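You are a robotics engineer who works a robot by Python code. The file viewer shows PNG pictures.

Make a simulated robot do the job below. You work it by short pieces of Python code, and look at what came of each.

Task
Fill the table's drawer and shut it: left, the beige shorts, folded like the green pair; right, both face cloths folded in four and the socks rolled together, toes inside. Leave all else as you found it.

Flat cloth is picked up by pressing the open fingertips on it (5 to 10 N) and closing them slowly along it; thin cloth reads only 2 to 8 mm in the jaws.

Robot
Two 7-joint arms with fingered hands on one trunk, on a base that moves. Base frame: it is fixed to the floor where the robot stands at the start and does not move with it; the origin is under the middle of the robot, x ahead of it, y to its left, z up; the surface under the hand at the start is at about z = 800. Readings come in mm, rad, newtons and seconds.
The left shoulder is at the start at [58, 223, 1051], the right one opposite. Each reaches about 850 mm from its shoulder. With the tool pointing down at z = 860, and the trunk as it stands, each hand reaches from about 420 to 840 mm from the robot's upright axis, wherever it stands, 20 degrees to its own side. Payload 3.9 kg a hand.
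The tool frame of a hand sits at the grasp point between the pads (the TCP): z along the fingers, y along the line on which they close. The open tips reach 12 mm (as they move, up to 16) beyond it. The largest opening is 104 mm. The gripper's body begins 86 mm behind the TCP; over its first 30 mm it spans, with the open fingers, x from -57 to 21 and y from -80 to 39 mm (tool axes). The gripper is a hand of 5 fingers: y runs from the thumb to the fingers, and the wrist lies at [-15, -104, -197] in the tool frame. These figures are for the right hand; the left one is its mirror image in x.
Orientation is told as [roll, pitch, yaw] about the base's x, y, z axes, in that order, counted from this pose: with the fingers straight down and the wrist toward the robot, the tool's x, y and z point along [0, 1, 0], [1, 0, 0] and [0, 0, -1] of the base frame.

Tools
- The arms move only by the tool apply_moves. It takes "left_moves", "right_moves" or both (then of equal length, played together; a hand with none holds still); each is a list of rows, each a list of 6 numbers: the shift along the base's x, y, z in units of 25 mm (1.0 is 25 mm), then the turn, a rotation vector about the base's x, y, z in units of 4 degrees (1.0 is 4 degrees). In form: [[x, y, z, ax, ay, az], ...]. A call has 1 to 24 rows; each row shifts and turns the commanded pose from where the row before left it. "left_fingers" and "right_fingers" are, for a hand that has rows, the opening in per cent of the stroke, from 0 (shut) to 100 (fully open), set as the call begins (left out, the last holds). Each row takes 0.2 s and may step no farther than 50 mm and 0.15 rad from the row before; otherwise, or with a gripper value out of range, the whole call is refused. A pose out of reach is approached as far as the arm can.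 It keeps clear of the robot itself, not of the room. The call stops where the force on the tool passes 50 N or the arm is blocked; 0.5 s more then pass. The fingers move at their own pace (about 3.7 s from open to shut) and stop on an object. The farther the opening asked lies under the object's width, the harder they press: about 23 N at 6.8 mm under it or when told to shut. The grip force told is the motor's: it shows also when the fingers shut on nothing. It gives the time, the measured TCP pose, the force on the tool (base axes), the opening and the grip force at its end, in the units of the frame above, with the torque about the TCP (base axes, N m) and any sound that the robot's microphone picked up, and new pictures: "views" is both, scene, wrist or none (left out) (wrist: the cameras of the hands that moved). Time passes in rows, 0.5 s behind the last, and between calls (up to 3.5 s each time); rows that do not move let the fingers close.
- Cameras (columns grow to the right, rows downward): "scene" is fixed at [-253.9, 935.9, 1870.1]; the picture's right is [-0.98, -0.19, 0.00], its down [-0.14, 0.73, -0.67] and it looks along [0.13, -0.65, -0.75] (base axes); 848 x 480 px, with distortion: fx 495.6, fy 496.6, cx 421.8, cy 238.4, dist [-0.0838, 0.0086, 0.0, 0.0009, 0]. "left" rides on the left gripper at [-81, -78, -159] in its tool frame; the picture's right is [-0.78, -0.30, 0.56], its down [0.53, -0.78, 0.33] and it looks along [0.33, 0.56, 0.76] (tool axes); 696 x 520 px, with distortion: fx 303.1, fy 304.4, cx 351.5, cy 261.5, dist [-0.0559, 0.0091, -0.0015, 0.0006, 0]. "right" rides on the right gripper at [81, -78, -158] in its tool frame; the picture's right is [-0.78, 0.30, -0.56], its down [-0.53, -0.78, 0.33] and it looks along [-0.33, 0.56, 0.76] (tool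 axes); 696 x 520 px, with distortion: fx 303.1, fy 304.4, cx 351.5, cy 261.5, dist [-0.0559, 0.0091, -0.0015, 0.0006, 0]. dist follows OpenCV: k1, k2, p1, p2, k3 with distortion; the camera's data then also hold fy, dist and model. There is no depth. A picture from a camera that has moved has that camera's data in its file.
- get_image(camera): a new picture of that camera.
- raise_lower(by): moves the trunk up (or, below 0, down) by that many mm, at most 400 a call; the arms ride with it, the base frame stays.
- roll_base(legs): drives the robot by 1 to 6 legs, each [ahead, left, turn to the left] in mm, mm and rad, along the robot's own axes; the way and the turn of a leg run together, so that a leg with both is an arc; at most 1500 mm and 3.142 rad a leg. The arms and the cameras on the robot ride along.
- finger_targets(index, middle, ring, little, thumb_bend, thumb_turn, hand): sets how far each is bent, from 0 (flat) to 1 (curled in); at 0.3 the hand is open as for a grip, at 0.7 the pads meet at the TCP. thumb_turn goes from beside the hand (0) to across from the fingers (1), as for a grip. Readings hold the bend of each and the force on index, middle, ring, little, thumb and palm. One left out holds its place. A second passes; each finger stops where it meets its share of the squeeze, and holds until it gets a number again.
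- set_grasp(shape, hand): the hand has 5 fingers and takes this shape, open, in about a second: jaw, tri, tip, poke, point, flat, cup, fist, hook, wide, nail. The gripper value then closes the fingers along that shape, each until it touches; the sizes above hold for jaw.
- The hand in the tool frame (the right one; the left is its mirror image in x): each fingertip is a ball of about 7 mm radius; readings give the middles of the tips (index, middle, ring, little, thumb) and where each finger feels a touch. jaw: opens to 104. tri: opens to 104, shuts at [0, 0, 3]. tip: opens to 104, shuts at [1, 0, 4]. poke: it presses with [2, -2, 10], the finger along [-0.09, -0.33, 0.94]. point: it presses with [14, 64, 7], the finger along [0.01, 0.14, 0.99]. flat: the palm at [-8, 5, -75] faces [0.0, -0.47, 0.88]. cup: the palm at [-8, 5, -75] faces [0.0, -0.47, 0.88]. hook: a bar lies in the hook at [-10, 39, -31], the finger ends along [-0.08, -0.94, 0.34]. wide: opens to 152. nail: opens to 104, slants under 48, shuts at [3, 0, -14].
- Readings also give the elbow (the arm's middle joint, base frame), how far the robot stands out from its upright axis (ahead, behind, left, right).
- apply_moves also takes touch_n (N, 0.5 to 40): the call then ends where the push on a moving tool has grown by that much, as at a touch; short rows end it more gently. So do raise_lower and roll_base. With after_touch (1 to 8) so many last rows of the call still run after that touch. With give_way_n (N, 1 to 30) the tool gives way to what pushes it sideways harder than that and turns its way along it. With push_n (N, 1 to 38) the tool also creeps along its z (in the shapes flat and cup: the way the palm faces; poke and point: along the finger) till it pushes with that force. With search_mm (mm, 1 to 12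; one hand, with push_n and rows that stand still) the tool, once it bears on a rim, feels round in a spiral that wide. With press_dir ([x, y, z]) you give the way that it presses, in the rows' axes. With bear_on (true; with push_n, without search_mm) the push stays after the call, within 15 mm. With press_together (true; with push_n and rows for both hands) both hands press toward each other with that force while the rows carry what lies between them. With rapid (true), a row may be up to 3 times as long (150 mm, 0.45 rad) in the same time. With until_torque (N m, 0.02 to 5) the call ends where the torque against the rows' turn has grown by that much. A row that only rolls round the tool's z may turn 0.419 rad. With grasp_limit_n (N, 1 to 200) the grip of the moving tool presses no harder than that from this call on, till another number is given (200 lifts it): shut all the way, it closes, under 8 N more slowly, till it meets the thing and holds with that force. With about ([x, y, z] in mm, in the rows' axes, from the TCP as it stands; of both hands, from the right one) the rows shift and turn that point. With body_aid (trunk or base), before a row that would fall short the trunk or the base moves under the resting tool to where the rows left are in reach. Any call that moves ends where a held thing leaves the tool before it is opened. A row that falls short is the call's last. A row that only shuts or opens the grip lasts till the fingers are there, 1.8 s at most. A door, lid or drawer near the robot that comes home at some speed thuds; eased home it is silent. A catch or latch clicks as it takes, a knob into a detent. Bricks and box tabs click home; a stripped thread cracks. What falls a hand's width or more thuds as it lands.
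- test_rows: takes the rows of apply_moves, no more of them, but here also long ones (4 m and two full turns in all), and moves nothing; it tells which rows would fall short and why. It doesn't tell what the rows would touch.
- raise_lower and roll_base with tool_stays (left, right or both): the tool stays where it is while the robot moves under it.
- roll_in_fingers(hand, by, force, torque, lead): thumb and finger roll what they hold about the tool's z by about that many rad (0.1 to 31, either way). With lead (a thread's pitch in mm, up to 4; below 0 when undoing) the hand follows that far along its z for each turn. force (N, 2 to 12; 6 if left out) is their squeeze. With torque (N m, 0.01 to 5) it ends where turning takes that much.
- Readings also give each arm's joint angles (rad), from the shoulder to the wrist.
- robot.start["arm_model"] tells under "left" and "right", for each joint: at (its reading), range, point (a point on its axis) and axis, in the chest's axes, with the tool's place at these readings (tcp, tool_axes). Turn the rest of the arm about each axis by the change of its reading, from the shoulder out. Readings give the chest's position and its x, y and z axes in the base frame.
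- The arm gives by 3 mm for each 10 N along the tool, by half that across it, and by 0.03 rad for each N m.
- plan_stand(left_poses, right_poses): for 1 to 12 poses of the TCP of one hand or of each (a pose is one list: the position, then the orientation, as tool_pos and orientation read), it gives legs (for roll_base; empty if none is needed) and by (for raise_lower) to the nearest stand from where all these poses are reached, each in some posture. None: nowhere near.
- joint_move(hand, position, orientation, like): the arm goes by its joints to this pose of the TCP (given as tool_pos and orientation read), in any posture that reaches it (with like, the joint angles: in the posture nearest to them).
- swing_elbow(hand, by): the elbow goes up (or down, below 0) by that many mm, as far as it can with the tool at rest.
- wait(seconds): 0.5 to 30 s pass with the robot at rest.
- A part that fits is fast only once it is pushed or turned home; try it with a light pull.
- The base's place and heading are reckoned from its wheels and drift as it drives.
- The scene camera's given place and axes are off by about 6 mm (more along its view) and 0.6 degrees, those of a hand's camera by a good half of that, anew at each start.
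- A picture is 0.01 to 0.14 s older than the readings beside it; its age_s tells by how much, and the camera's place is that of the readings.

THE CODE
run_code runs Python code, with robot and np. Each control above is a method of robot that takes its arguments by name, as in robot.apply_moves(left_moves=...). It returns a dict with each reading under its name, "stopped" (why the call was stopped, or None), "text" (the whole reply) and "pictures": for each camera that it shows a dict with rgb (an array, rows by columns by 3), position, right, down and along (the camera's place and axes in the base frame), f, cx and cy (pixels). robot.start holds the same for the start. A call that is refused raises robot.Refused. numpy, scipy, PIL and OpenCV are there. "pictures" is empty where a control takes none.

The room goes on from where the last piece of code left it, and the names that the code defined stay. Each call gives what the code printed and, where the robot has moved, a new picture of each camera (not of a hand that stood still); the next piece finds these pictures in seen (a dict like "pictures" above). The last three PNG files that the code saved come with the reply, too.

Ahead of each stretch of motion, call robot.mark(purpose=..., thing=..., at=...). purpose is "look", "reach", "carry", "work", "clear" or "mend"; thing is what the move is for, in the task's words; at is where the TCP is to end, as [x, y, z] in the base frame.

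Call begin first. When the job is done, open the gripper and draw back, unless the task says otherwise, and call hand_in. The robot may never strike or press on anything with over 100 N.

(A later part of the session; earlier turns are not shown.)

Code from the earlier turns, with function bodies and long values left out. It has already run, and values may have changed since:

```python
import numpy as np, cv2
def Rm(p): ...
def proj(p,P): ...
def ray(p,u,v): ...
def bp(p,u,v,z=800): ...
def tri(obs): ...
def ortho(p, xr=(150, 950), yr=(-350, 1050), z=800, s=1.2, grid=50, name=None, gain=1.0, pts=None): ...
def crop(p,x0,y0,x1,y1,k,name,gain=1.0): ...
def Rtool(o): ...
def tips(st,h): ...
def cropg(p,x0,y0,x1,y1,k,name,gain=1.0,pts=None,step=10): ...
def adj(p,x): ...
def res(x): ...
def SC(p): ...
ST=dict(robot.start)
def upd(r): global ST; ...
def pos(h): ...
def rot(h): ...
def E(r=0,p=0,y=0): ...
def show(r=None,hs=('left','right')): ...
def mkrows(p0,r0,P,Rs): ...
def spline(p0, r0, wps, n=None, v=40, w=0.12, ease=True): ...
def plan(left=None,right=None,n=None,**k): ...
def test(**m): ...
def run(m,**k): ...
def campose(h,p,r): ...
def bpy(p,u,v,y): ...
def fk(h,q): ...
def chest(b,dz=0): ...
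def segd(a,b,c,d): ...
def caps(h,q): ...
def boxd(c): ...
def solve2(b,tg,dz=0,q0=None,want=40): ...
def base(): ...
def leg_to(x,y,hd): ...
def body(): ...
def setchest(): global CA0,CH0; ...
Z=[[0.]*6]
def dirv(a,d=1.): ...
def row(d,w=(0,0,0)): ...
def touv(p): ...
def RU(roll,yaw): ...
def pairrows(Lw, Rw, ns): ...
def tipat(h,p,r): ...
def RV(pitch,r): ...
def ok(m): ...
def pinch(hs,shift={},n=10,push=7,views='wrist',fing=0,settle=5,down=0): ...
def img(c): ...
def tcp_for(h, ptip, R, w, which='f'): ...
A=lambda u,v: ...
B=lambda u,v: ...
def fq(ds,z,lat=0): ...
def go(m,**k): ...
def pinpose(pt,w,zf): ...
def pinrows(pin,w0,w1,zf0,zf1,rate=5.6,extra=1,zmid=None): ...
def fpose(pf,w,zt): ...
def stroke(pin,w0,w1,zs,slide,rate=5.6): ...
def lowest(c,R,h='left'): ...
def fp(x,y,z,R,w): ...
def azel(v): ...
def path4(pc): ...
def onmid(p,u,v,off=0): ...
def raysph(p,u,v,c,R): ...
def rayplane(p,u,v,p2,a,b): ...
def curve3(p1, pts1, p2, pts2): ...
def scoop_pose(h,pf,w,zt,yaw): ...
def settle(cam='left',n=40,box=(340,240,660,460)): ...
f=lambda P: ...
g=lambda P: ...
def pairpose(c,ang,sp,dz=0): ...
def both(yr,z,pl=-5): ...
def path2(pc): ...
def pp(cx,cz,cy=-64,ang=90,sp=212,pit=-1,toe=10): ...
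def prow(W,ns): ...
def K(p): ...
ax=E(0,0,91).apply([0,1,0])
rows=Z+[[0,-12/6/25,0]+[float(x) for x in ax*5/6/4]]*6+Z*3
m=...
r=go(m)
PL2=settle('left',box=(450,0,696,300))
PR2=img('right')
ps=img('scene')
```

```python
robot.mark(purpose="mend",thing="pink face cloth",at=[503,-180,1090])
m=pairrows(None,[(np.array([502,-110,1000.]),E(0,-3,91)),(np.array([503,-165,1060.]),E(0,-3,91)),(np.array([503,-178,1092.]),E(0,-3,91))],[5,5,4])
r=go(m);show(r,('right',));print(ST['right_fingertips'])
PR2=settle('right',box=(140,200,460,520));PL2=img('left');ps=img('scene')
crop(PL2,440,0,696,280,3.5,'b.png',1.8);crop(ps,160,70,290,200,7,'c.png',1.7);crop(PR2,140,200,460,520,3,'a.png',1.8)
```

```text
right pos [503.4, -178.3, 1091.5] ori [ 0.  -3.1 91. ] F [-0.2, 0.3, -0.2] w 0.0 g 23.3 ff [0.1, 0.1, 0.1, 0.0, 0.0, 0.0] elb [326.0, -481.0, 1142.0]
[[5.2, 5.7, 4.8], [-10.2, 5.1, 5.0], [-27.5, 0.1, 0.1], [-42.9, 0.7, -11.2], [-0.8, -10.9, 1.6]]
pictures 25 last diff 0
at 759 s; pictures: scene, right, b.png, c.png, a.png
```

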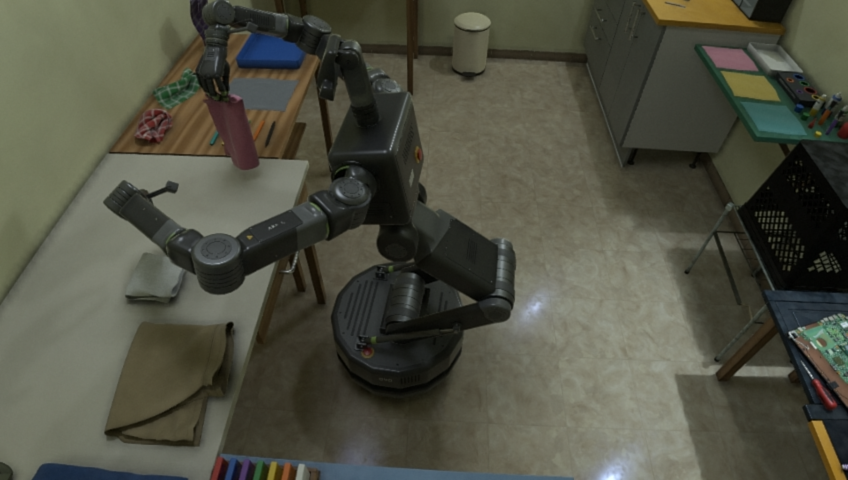

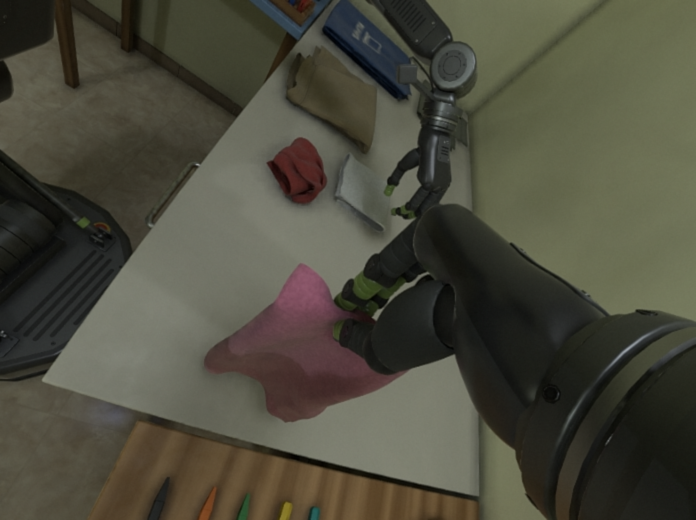

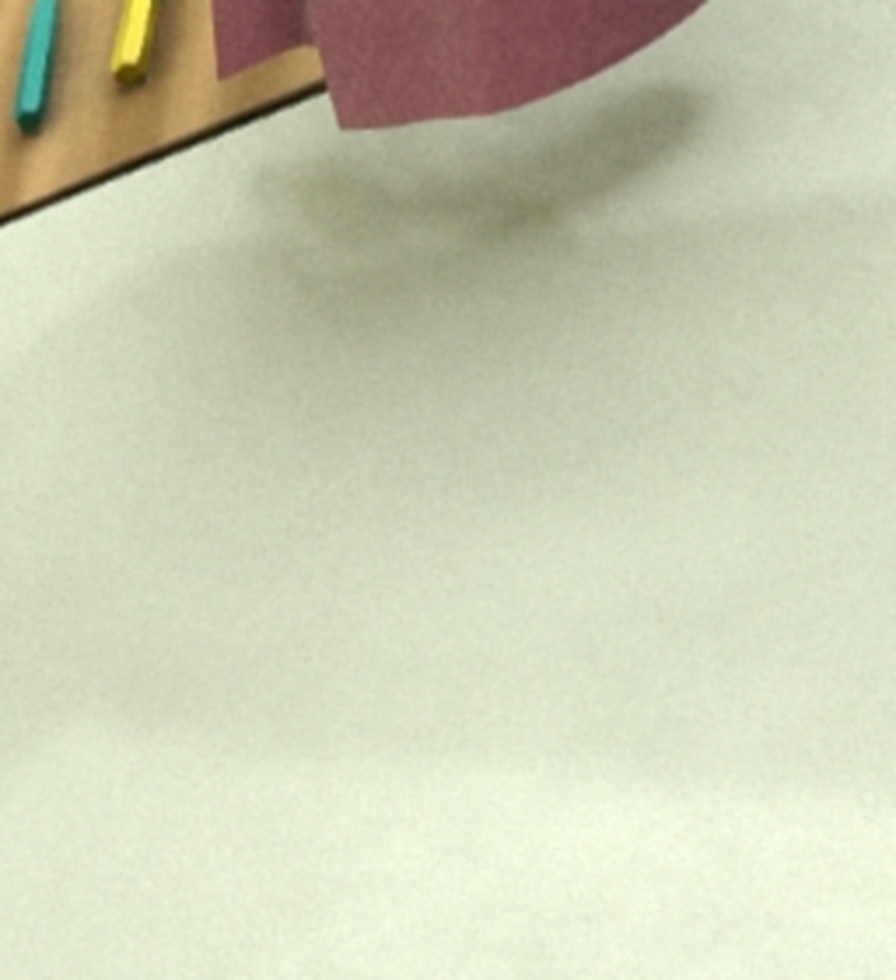

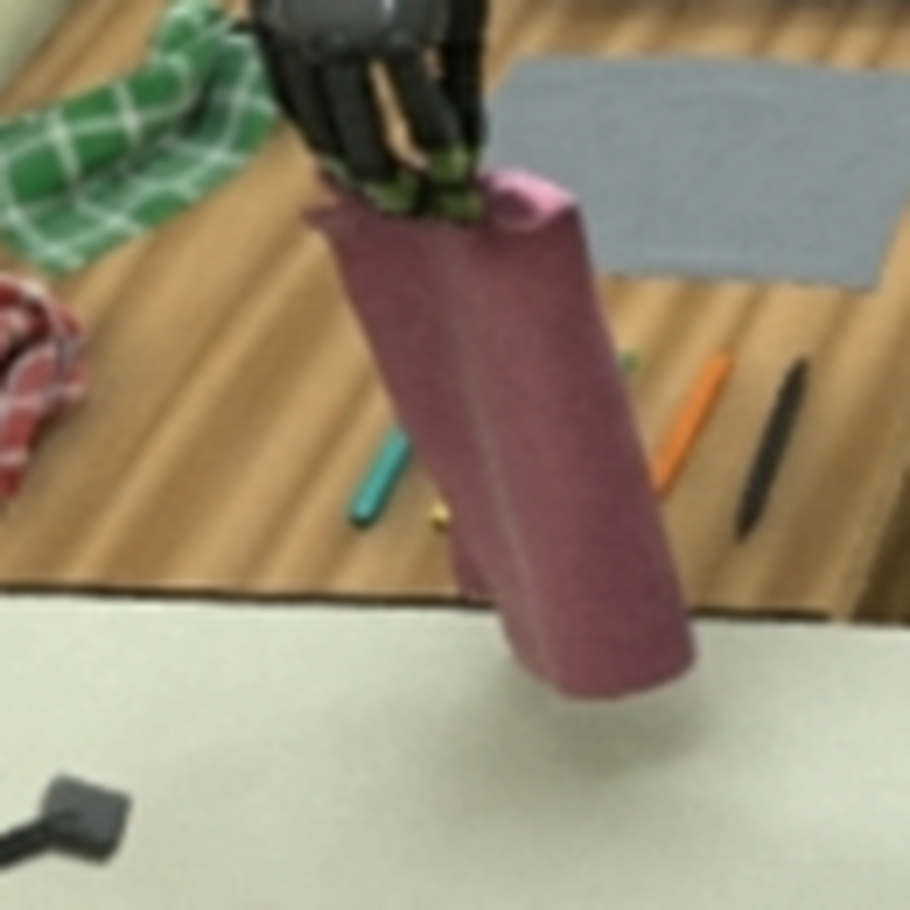

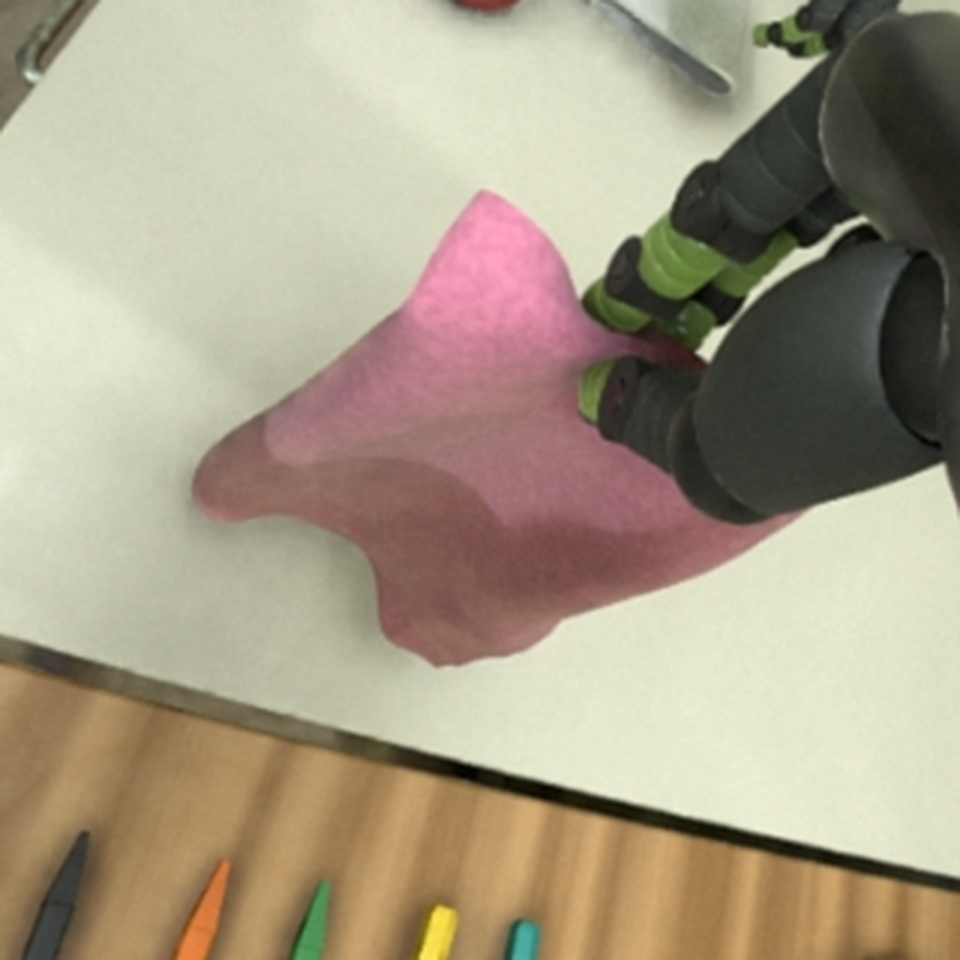

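```python
robot.mark(purpose="work",thing="pink face cloth",at=[503,-5,945])
R_=E(0,-3,91)
m=pairrows(None,[(np.array([503,-170,1064.]),R_),(np.array([503,-132,1045.]),R_),(np.array([503,-65,995.]),R_),(np.array([503,0,948.]),R_)],[3,4,6,6])
r=go(m);show(r,('right',));print(ST['right_fingertips'])
PR2=settle('right',box=(140,200,460,520));PL2=img('left');ps=img('scene')
crop(PL2,440,0,696,280,3.5,'b.png',1.8);crop(ps,170,130,290,250,7,'c.png',1.7);crop(PR2,100,200,460,520,2.8,'a.png',1.8)
```

```text
right pos [502.6, 0.3, 947.9] ori [-0.3 -3.4 91. ] F [-0.4, 0.1, 0.1] w 0.0 g 23.5 ff [0.1, 0.0, 0.0, 0.0, 0.1, 0.0] elb [379.0, -383.0, 1090.0]
[[5.2, 5.7, 4.8], [-10.2, 5.1, 5.0], [-27.5, 0.1, 0.1], [-42.9, 0.7, -11.2], [-0.8, -10.9, 1.6]]
pictures 11 last diff 0
at 763 s; pictures: scene, right, b.png, c.png, a.png
```

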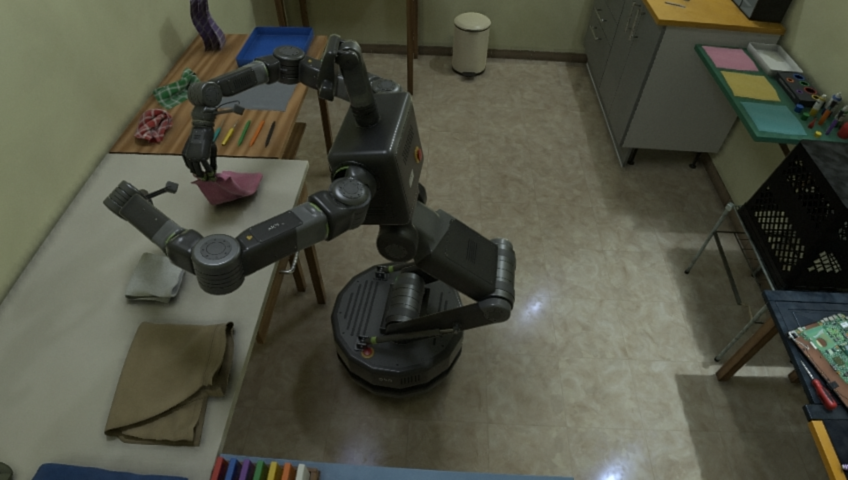

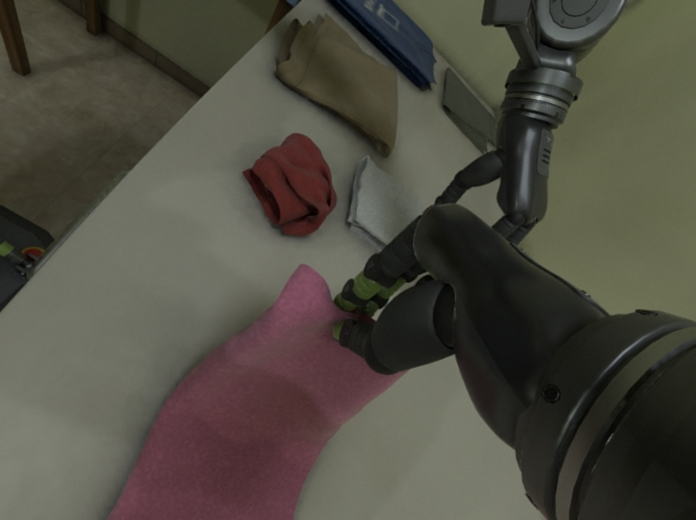

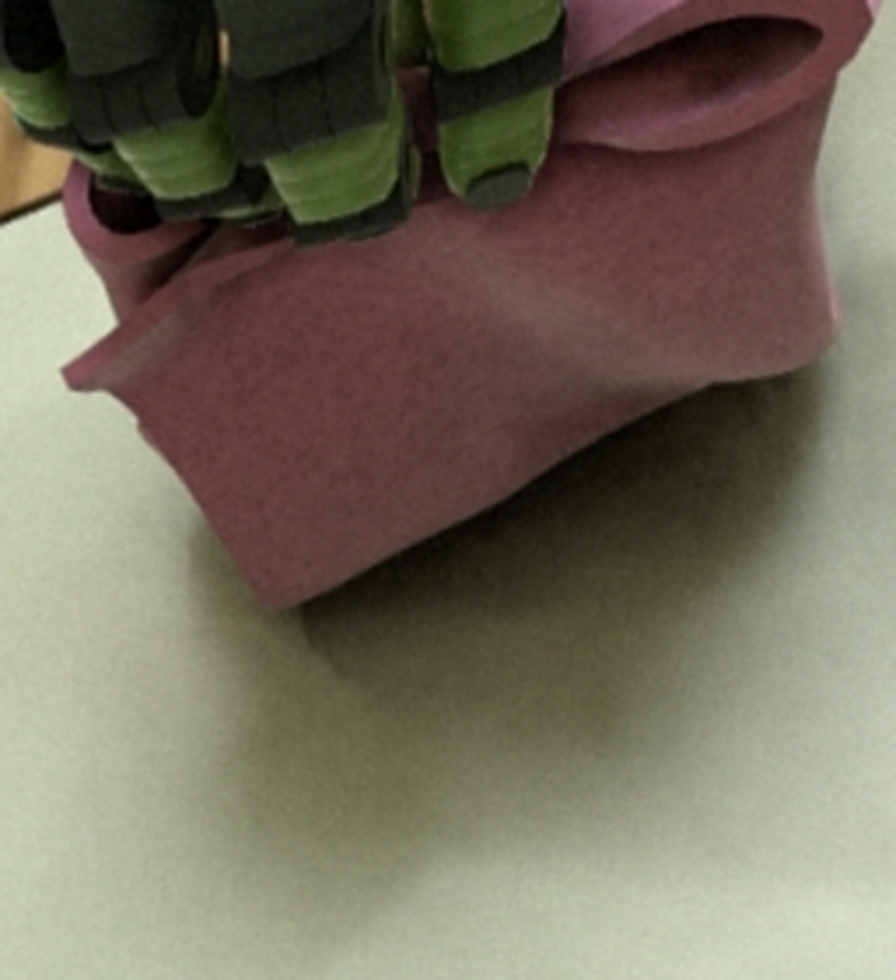

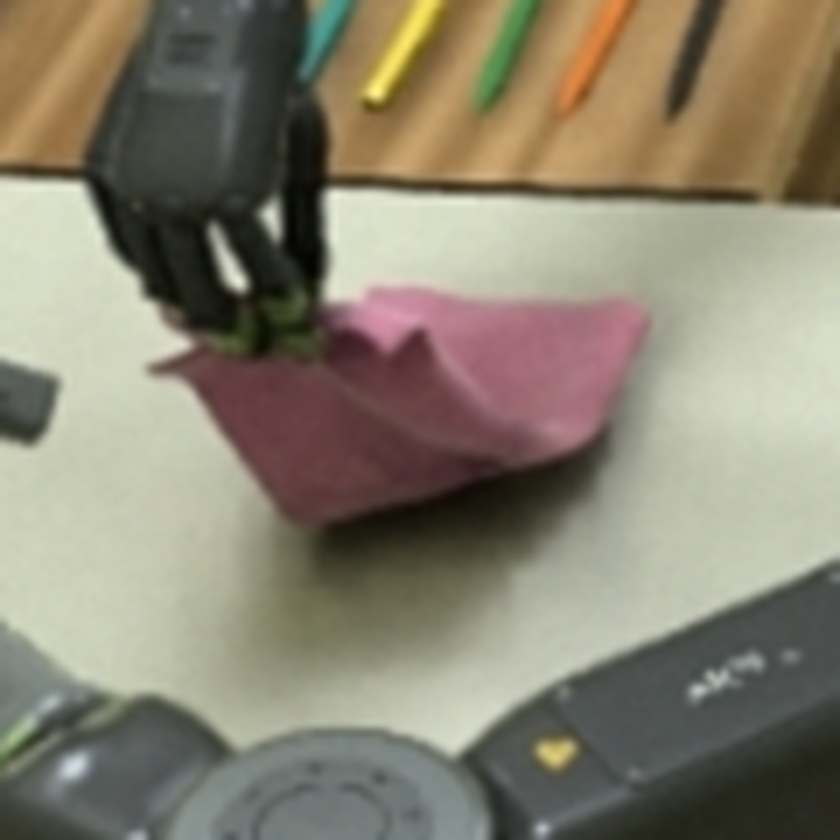

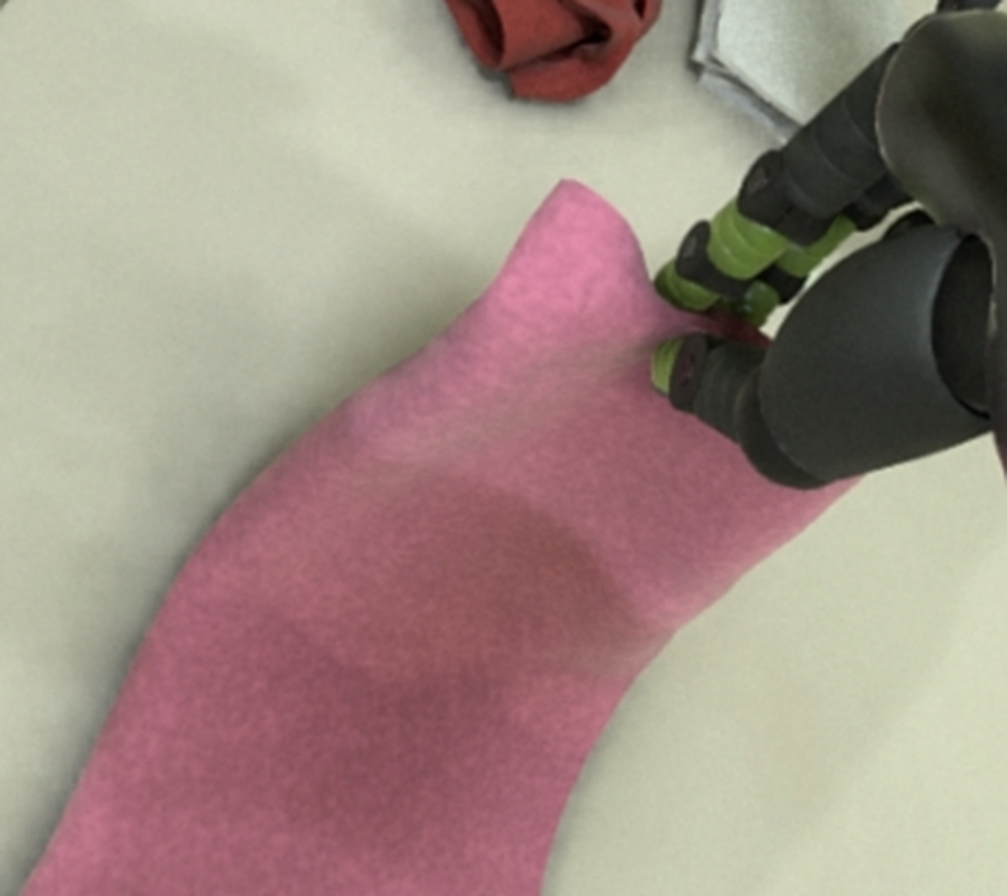

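```python
S=SC(ps)
print('old near corner',bp(S,170+650/7,130+262/7,812),' old left near',bp(S,170+440/7,130+690/7,806),'old left far',bp(S,170+195/7,130+660/7,803))
print('new near',bp(S,170+648/7,130+312/7,812),'new far',bp(S,170+372/7,130+291/7,808))
ortho(PR2,(380,700),(-260,160),808,2.2,name='a.png',gain=1.7)
ortho(S,(380,700),(-260,160),808,2.2,name='b.png',gain=1.7)
```

```text
old near corner [ 469.26033308 -193.2979872   812.        ]  old left near [452.18029193  75.40787769 806.        ] old left far [566.29257467  77.49719041 803.        ]
new near [ 456.04087666 -159.8235096   812.        ] new far [ 593.92477933 -153.37202082  808.        ]
at 763 s; pictures: a.png, b.png
```

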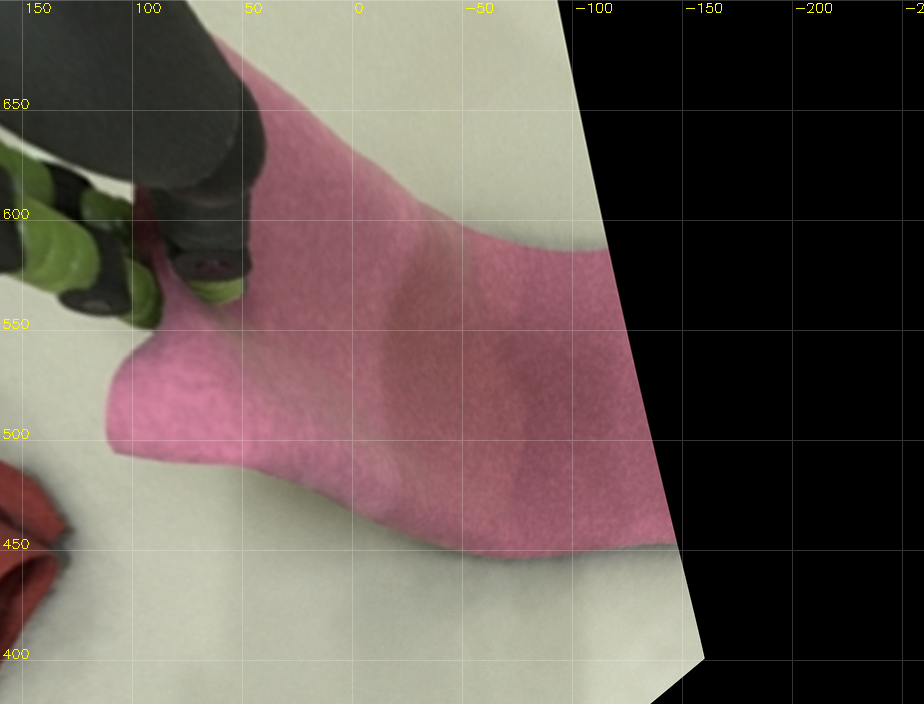

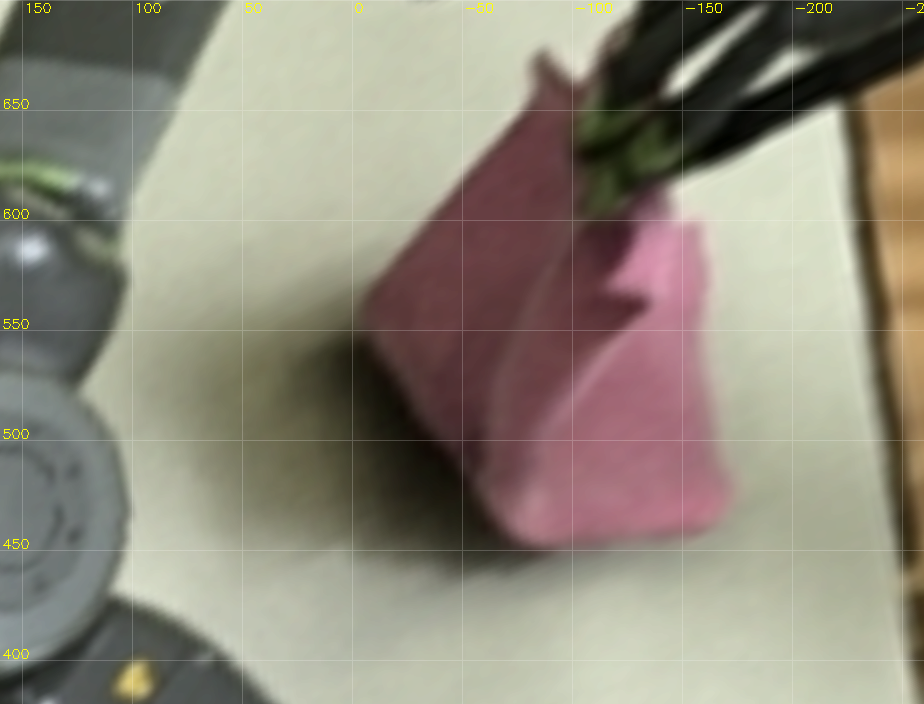

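```python
off=np.array([2,11,0])
Sx=dict(S);Sx['position']=list(np.array(S['position'])-off)
print(tri([(PL2,440+280/3.5,605/3.5),(Sx,170+305/7,130+522/7)]))
print(tri([(PL2,440+65/3.5,378/3.5),(Sx,170+152/7,130+370/7)]))
print(tri([(PL2,440+835/3.5,340/3.5),(Sx,170+590/7,130+440/7)]))
for z in (805,820,835): print(z,bp(PL2,440+280/3.5,605/3.5,z),bp(Sx,170+305/7,130+522/7,z))
crop(PL2,430,30,696,260,3.7,'b.png',2.4)
```

```text
(array([550.80418947, -15.22164782, 809.68091173]), [0.8526063859519425, 0.8526063859518513])
(array([561.26280291,  23.70873163, 933.06022874]), [1.8775466306014459, 1.877546630601544])
(array([439.83790411, -74.51365574, 817.53382302]), [3.7421340506427074, 3.7421340506426035])
805 [552.05185055 -19.92414863 805.        ] [554.16768296 -18.25021667 805.        ]
820 [548.00408439  -8.26108398 820.        ] [542.65747279  -4.96964271 820.        ]
835 [543.95631822   3.40198067 835.        ] [531.14726262   8.31093124 835.        ]
at 763 s; pictures: b.png
```

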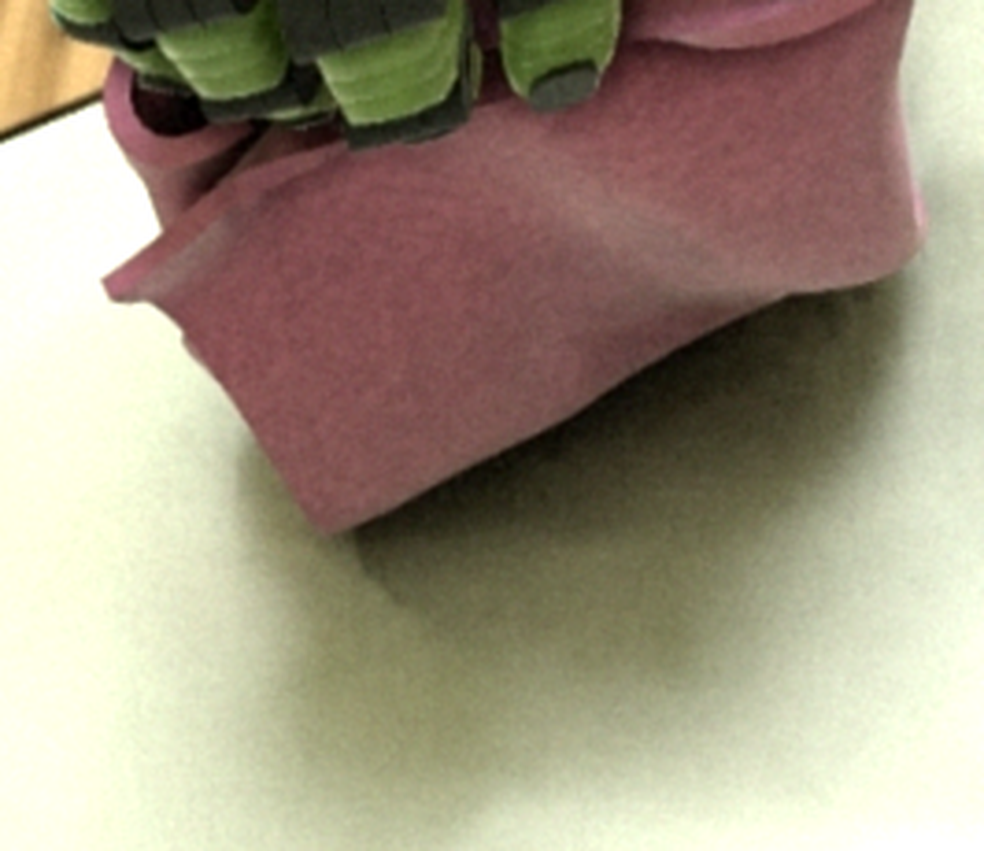

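```python
robot.mark(purpose="mend",thing="pink face cloth",at=[520,88,822])
m=pairrows(None,[(np.array([510,48,895.]),E(0,0,90)),(np.array([517,78,850.]),E(0,3,88)),(np.array([520,88,822.]),E(0,5,88))],[4,4,4])
r=go(m);show(r,('right',))
r=upd(robot.apply_moves(right_moves=[row((0.3,2,0))]*5+[row((0,0,8)),row((0,-2,16)),row((0,-8,20))],right_fingers=22));show(r,('right',))
PR2=settle('right',box=(140,200,460,520));PL2=img('left');ps=img('scene')
ortho(PR2,(380,700),(-260,160),806,2.2,name='a.png',gain=1.7)
crop(PL2,430,30,696,380,2.8,'b.png',1.8);crop(ps,170,130,290,250,7,'c.png',1.7)
```

```text
right pos [519.6, 88.7, 821.6] ori [ 0.2  5.2 88.1] F [-0.1, 0.0, 0.6] w 0.0 g 22.7 ff [0.0, 0.1, 0.0, 0.0, 0.0, 0.1] elb [387.0, -267.0, 1047.0]
right pos [521.2, 88.3, 866.1] ori [ 0.1  5.2 88.1] F [-0.3, 0.4, 0.0] w 22.7 g 0.0 ff [0.0, 0.1, 0.1, 0.0, 0.1, 0.0] elb [386.0, -267.0, 1073.0]
pictures 11 last diff 0
at 768 s; pictures: scene, right, a.png, b.png, c.png
```

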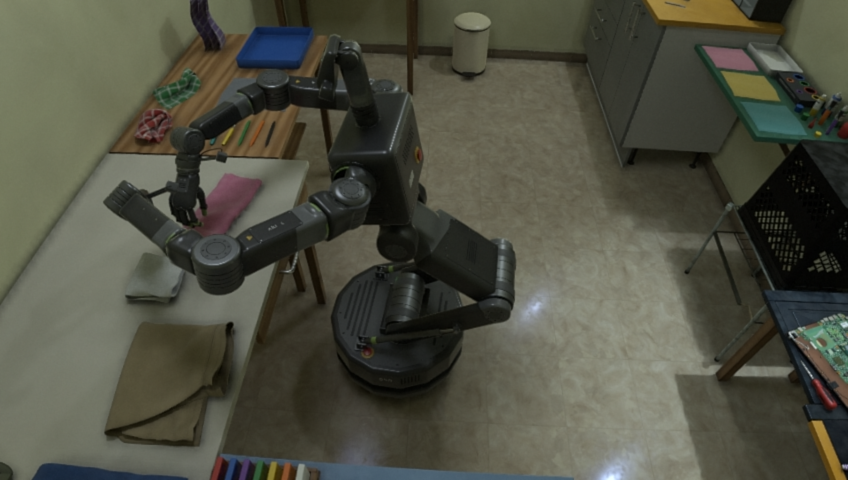

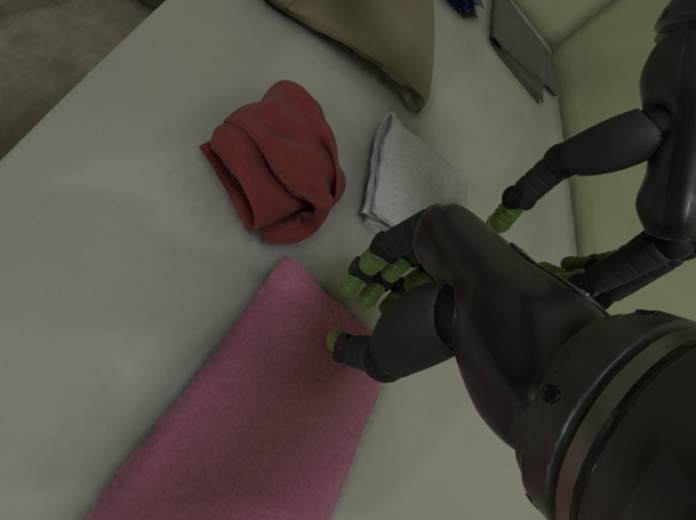

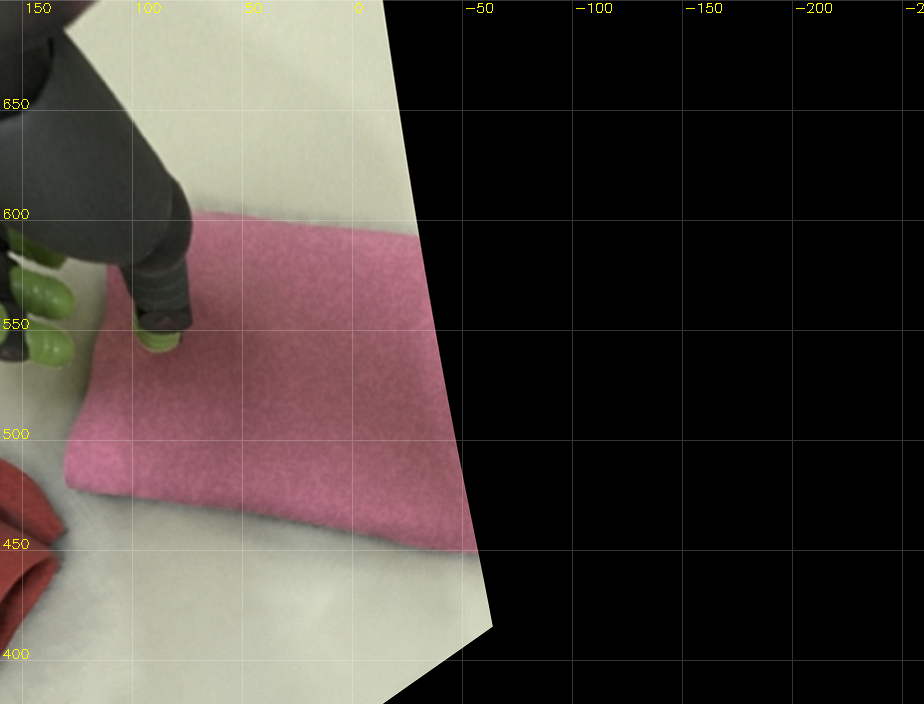

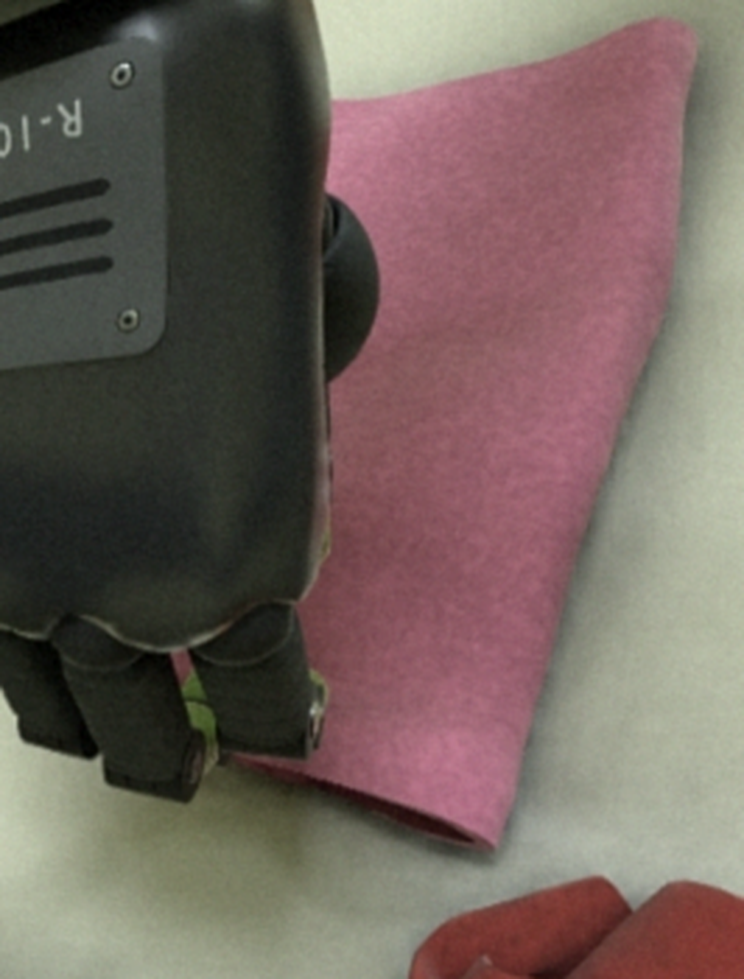

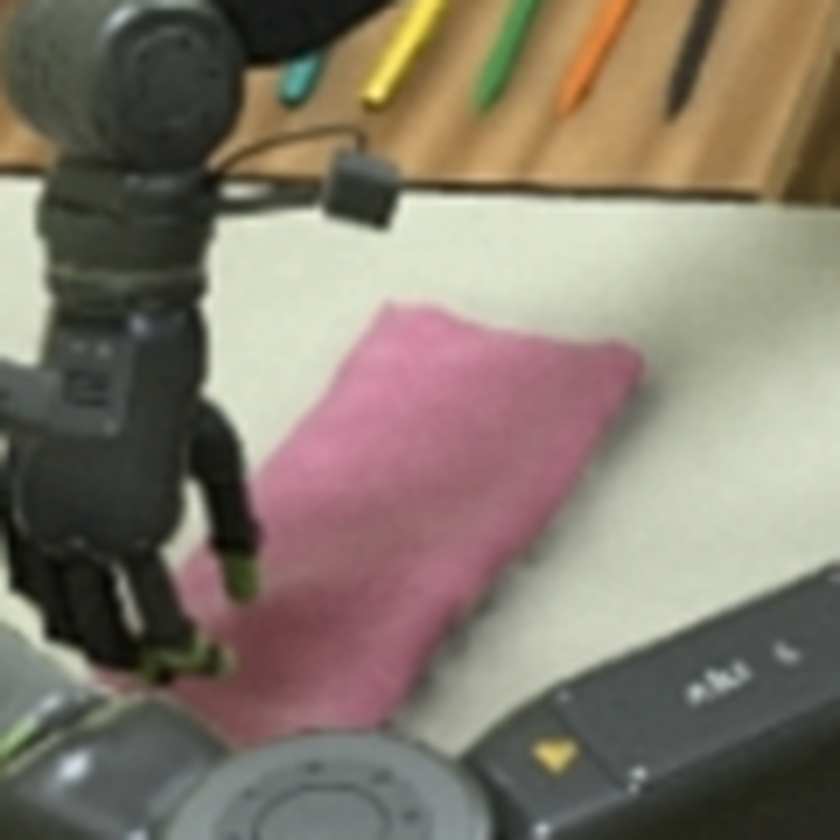

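```python
robot.mark(purpose="mend",thing="pink face cloth",at=[575,-110,816])
m=pairrows(None,[(np.array([530,10,895.]),E(0,3,70)),(np.array([545,-125,895.]),E(0,0,25))],[5,7])
r=go(m,right_fingers=24);show(r,('right',))
PR2=img('right');PL2=img('left');ps=img('scene')
ortho(PR2,(380,700),(-230,190),806,2.2,name='a.png',gain=1.7)
ortho(PL2,(380,700),(-230,190),806,2.2,name='b.png',gain=1.7)
crop(PL2,430,30,696,380,2.8,'c.png',1.8)
```

```text
right pos [545.5, -125.3, 895.0] ori [ 0.2 -0.1 25. ] F [-0.5, 0.3, 0.8] w 23.9 g 0.0 ff [0.0, 0.0, 0.1, 0.0, 0.0, 0.0] elb [336.0, -457.0, 1152.0]
at 771 s; pictures: scene, right, a.png, b.png, c.png
```

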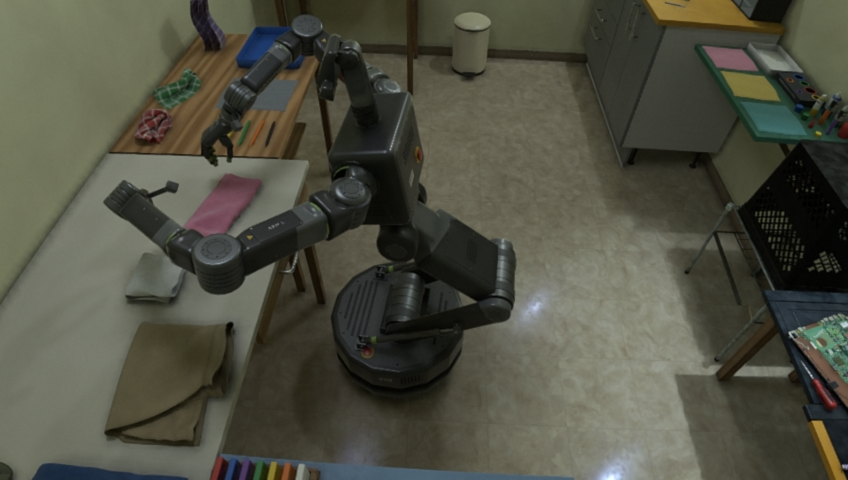

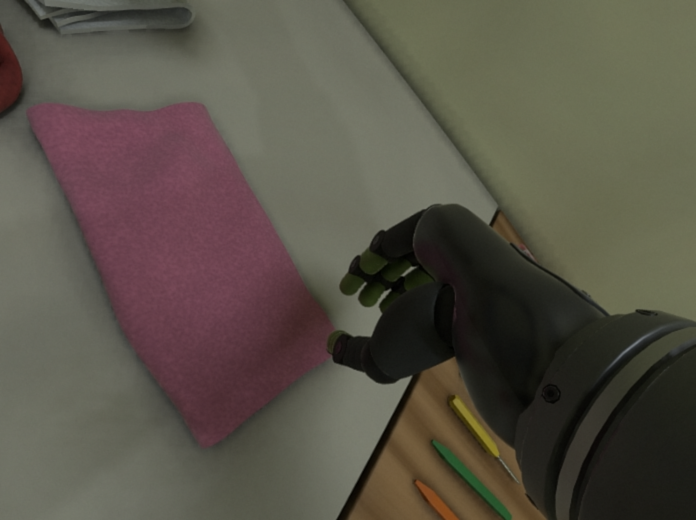

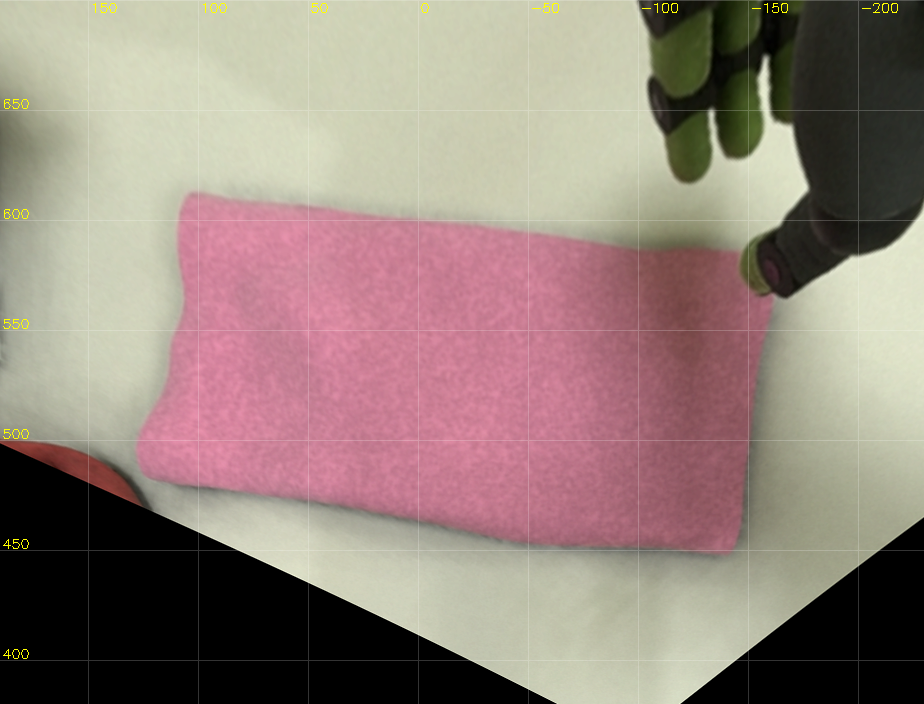

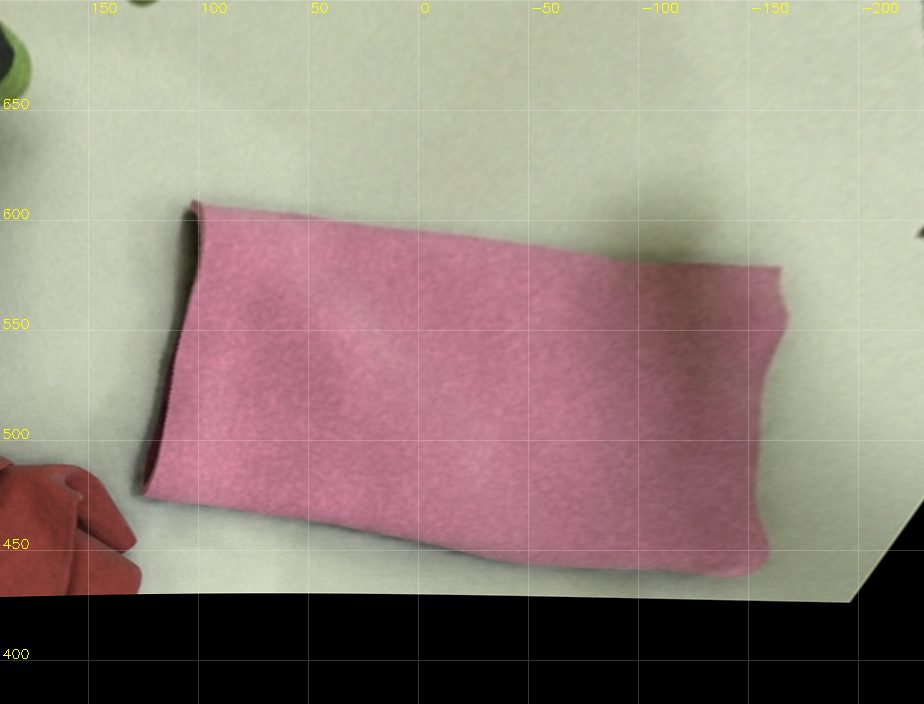

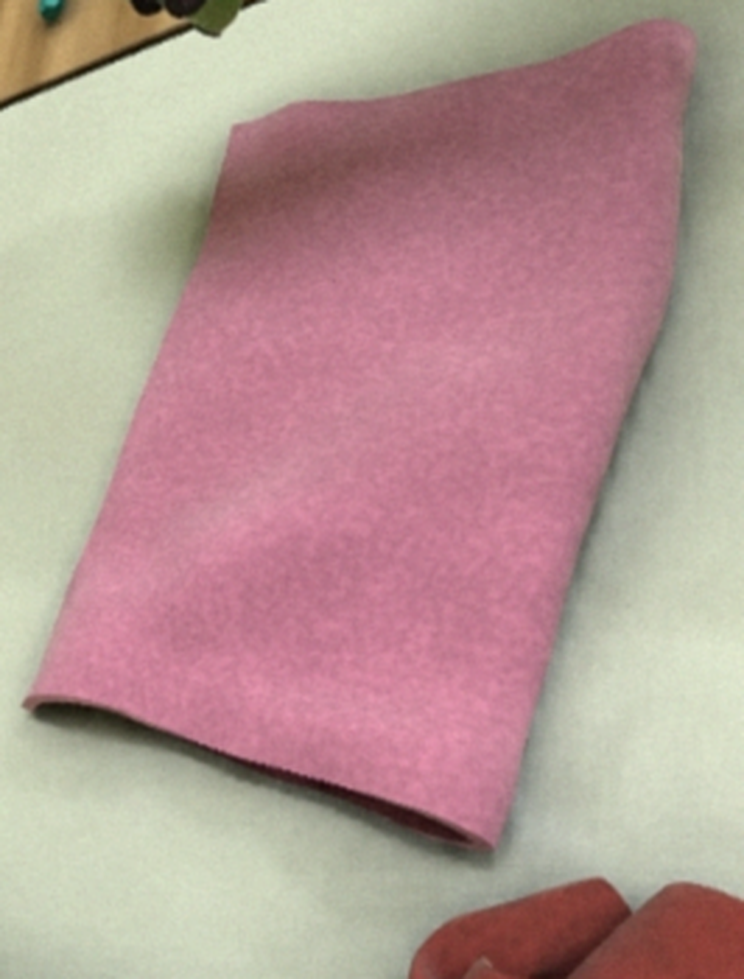

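```python
RL=E(0,5,-10);RR=E(0,5,1)
cL=tcp_for('left',[580,77,813],RL,24,'t');cR=tcp_for('right',[560,-134,813],RR,24,'t');print(cL,cR)
m=pairrows([(np.array([600,110,895.]),E(0,0,-25)),(cL+[0,3,32],RL),(cL+[0,0,8],RL)],[(np.array([565,-131,870.]),E(0,3,10)),(cR+[0,0,28],RR),(cR+[0,0,8],RR)],[5,4,3])
r=go(m,left_fingers=23,right_fingers=23);show(r);print(np.round(tips(ST,'left'),1),np.round(tips(ST,'right'),1))
PR2=img('right');PL2=img('left')
ortho(PL2,(530,670),(10,150),804,6,grid=10,pts=tips(ST,'left'),name='a.png',gain=1.7)
ortho(PR2,(510,650),(-200,-60),804,6,grid=10,pts=tips(ST,'right'),name='b.png',gain=1.7)
```

```text
[599.79286855  73.50998325 813.24927454] [ 580.09514439 -133.64923795  813.24927454]
left pos [599.9, 73.3, 821.7] ori [  0.1   5.  -10.3] F [0.3, 0.6, 0.7] w 22.5 g 0.0 ff [0.0, 0.0, 0.0, 0.0, 0.0, 0.0] elb [320.0, 317.0, 1121.0]
right pos [579.8, -133.8, 820.6] ori [-0.4  5.   1.1] F [-0.6, -0.5, 1.6] w 23.9 g 0.1 ff [0.0, 0.0, 0.0, 0.0, 0.1, 0.1] elb [365.0, -408.0, 1125.0]
[[617.2  64.1 816.2]
 [620.8  80.4 816. ]
 [623.7  96.3 820.2]
 [630.4 111.3 831.6]
 [580.9  76.9 819.5]] [[ 598.3 -126.5  815.1]
 [ 599.4 -144.7  814.9]
 [ 599.9 -160.5  818.6]
 [ 603.1 -175.3  830.6]
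 [ 560.4 -133.8  819.3]]
at 775 s; pictures: scene, right, left, a.png, b.png
```

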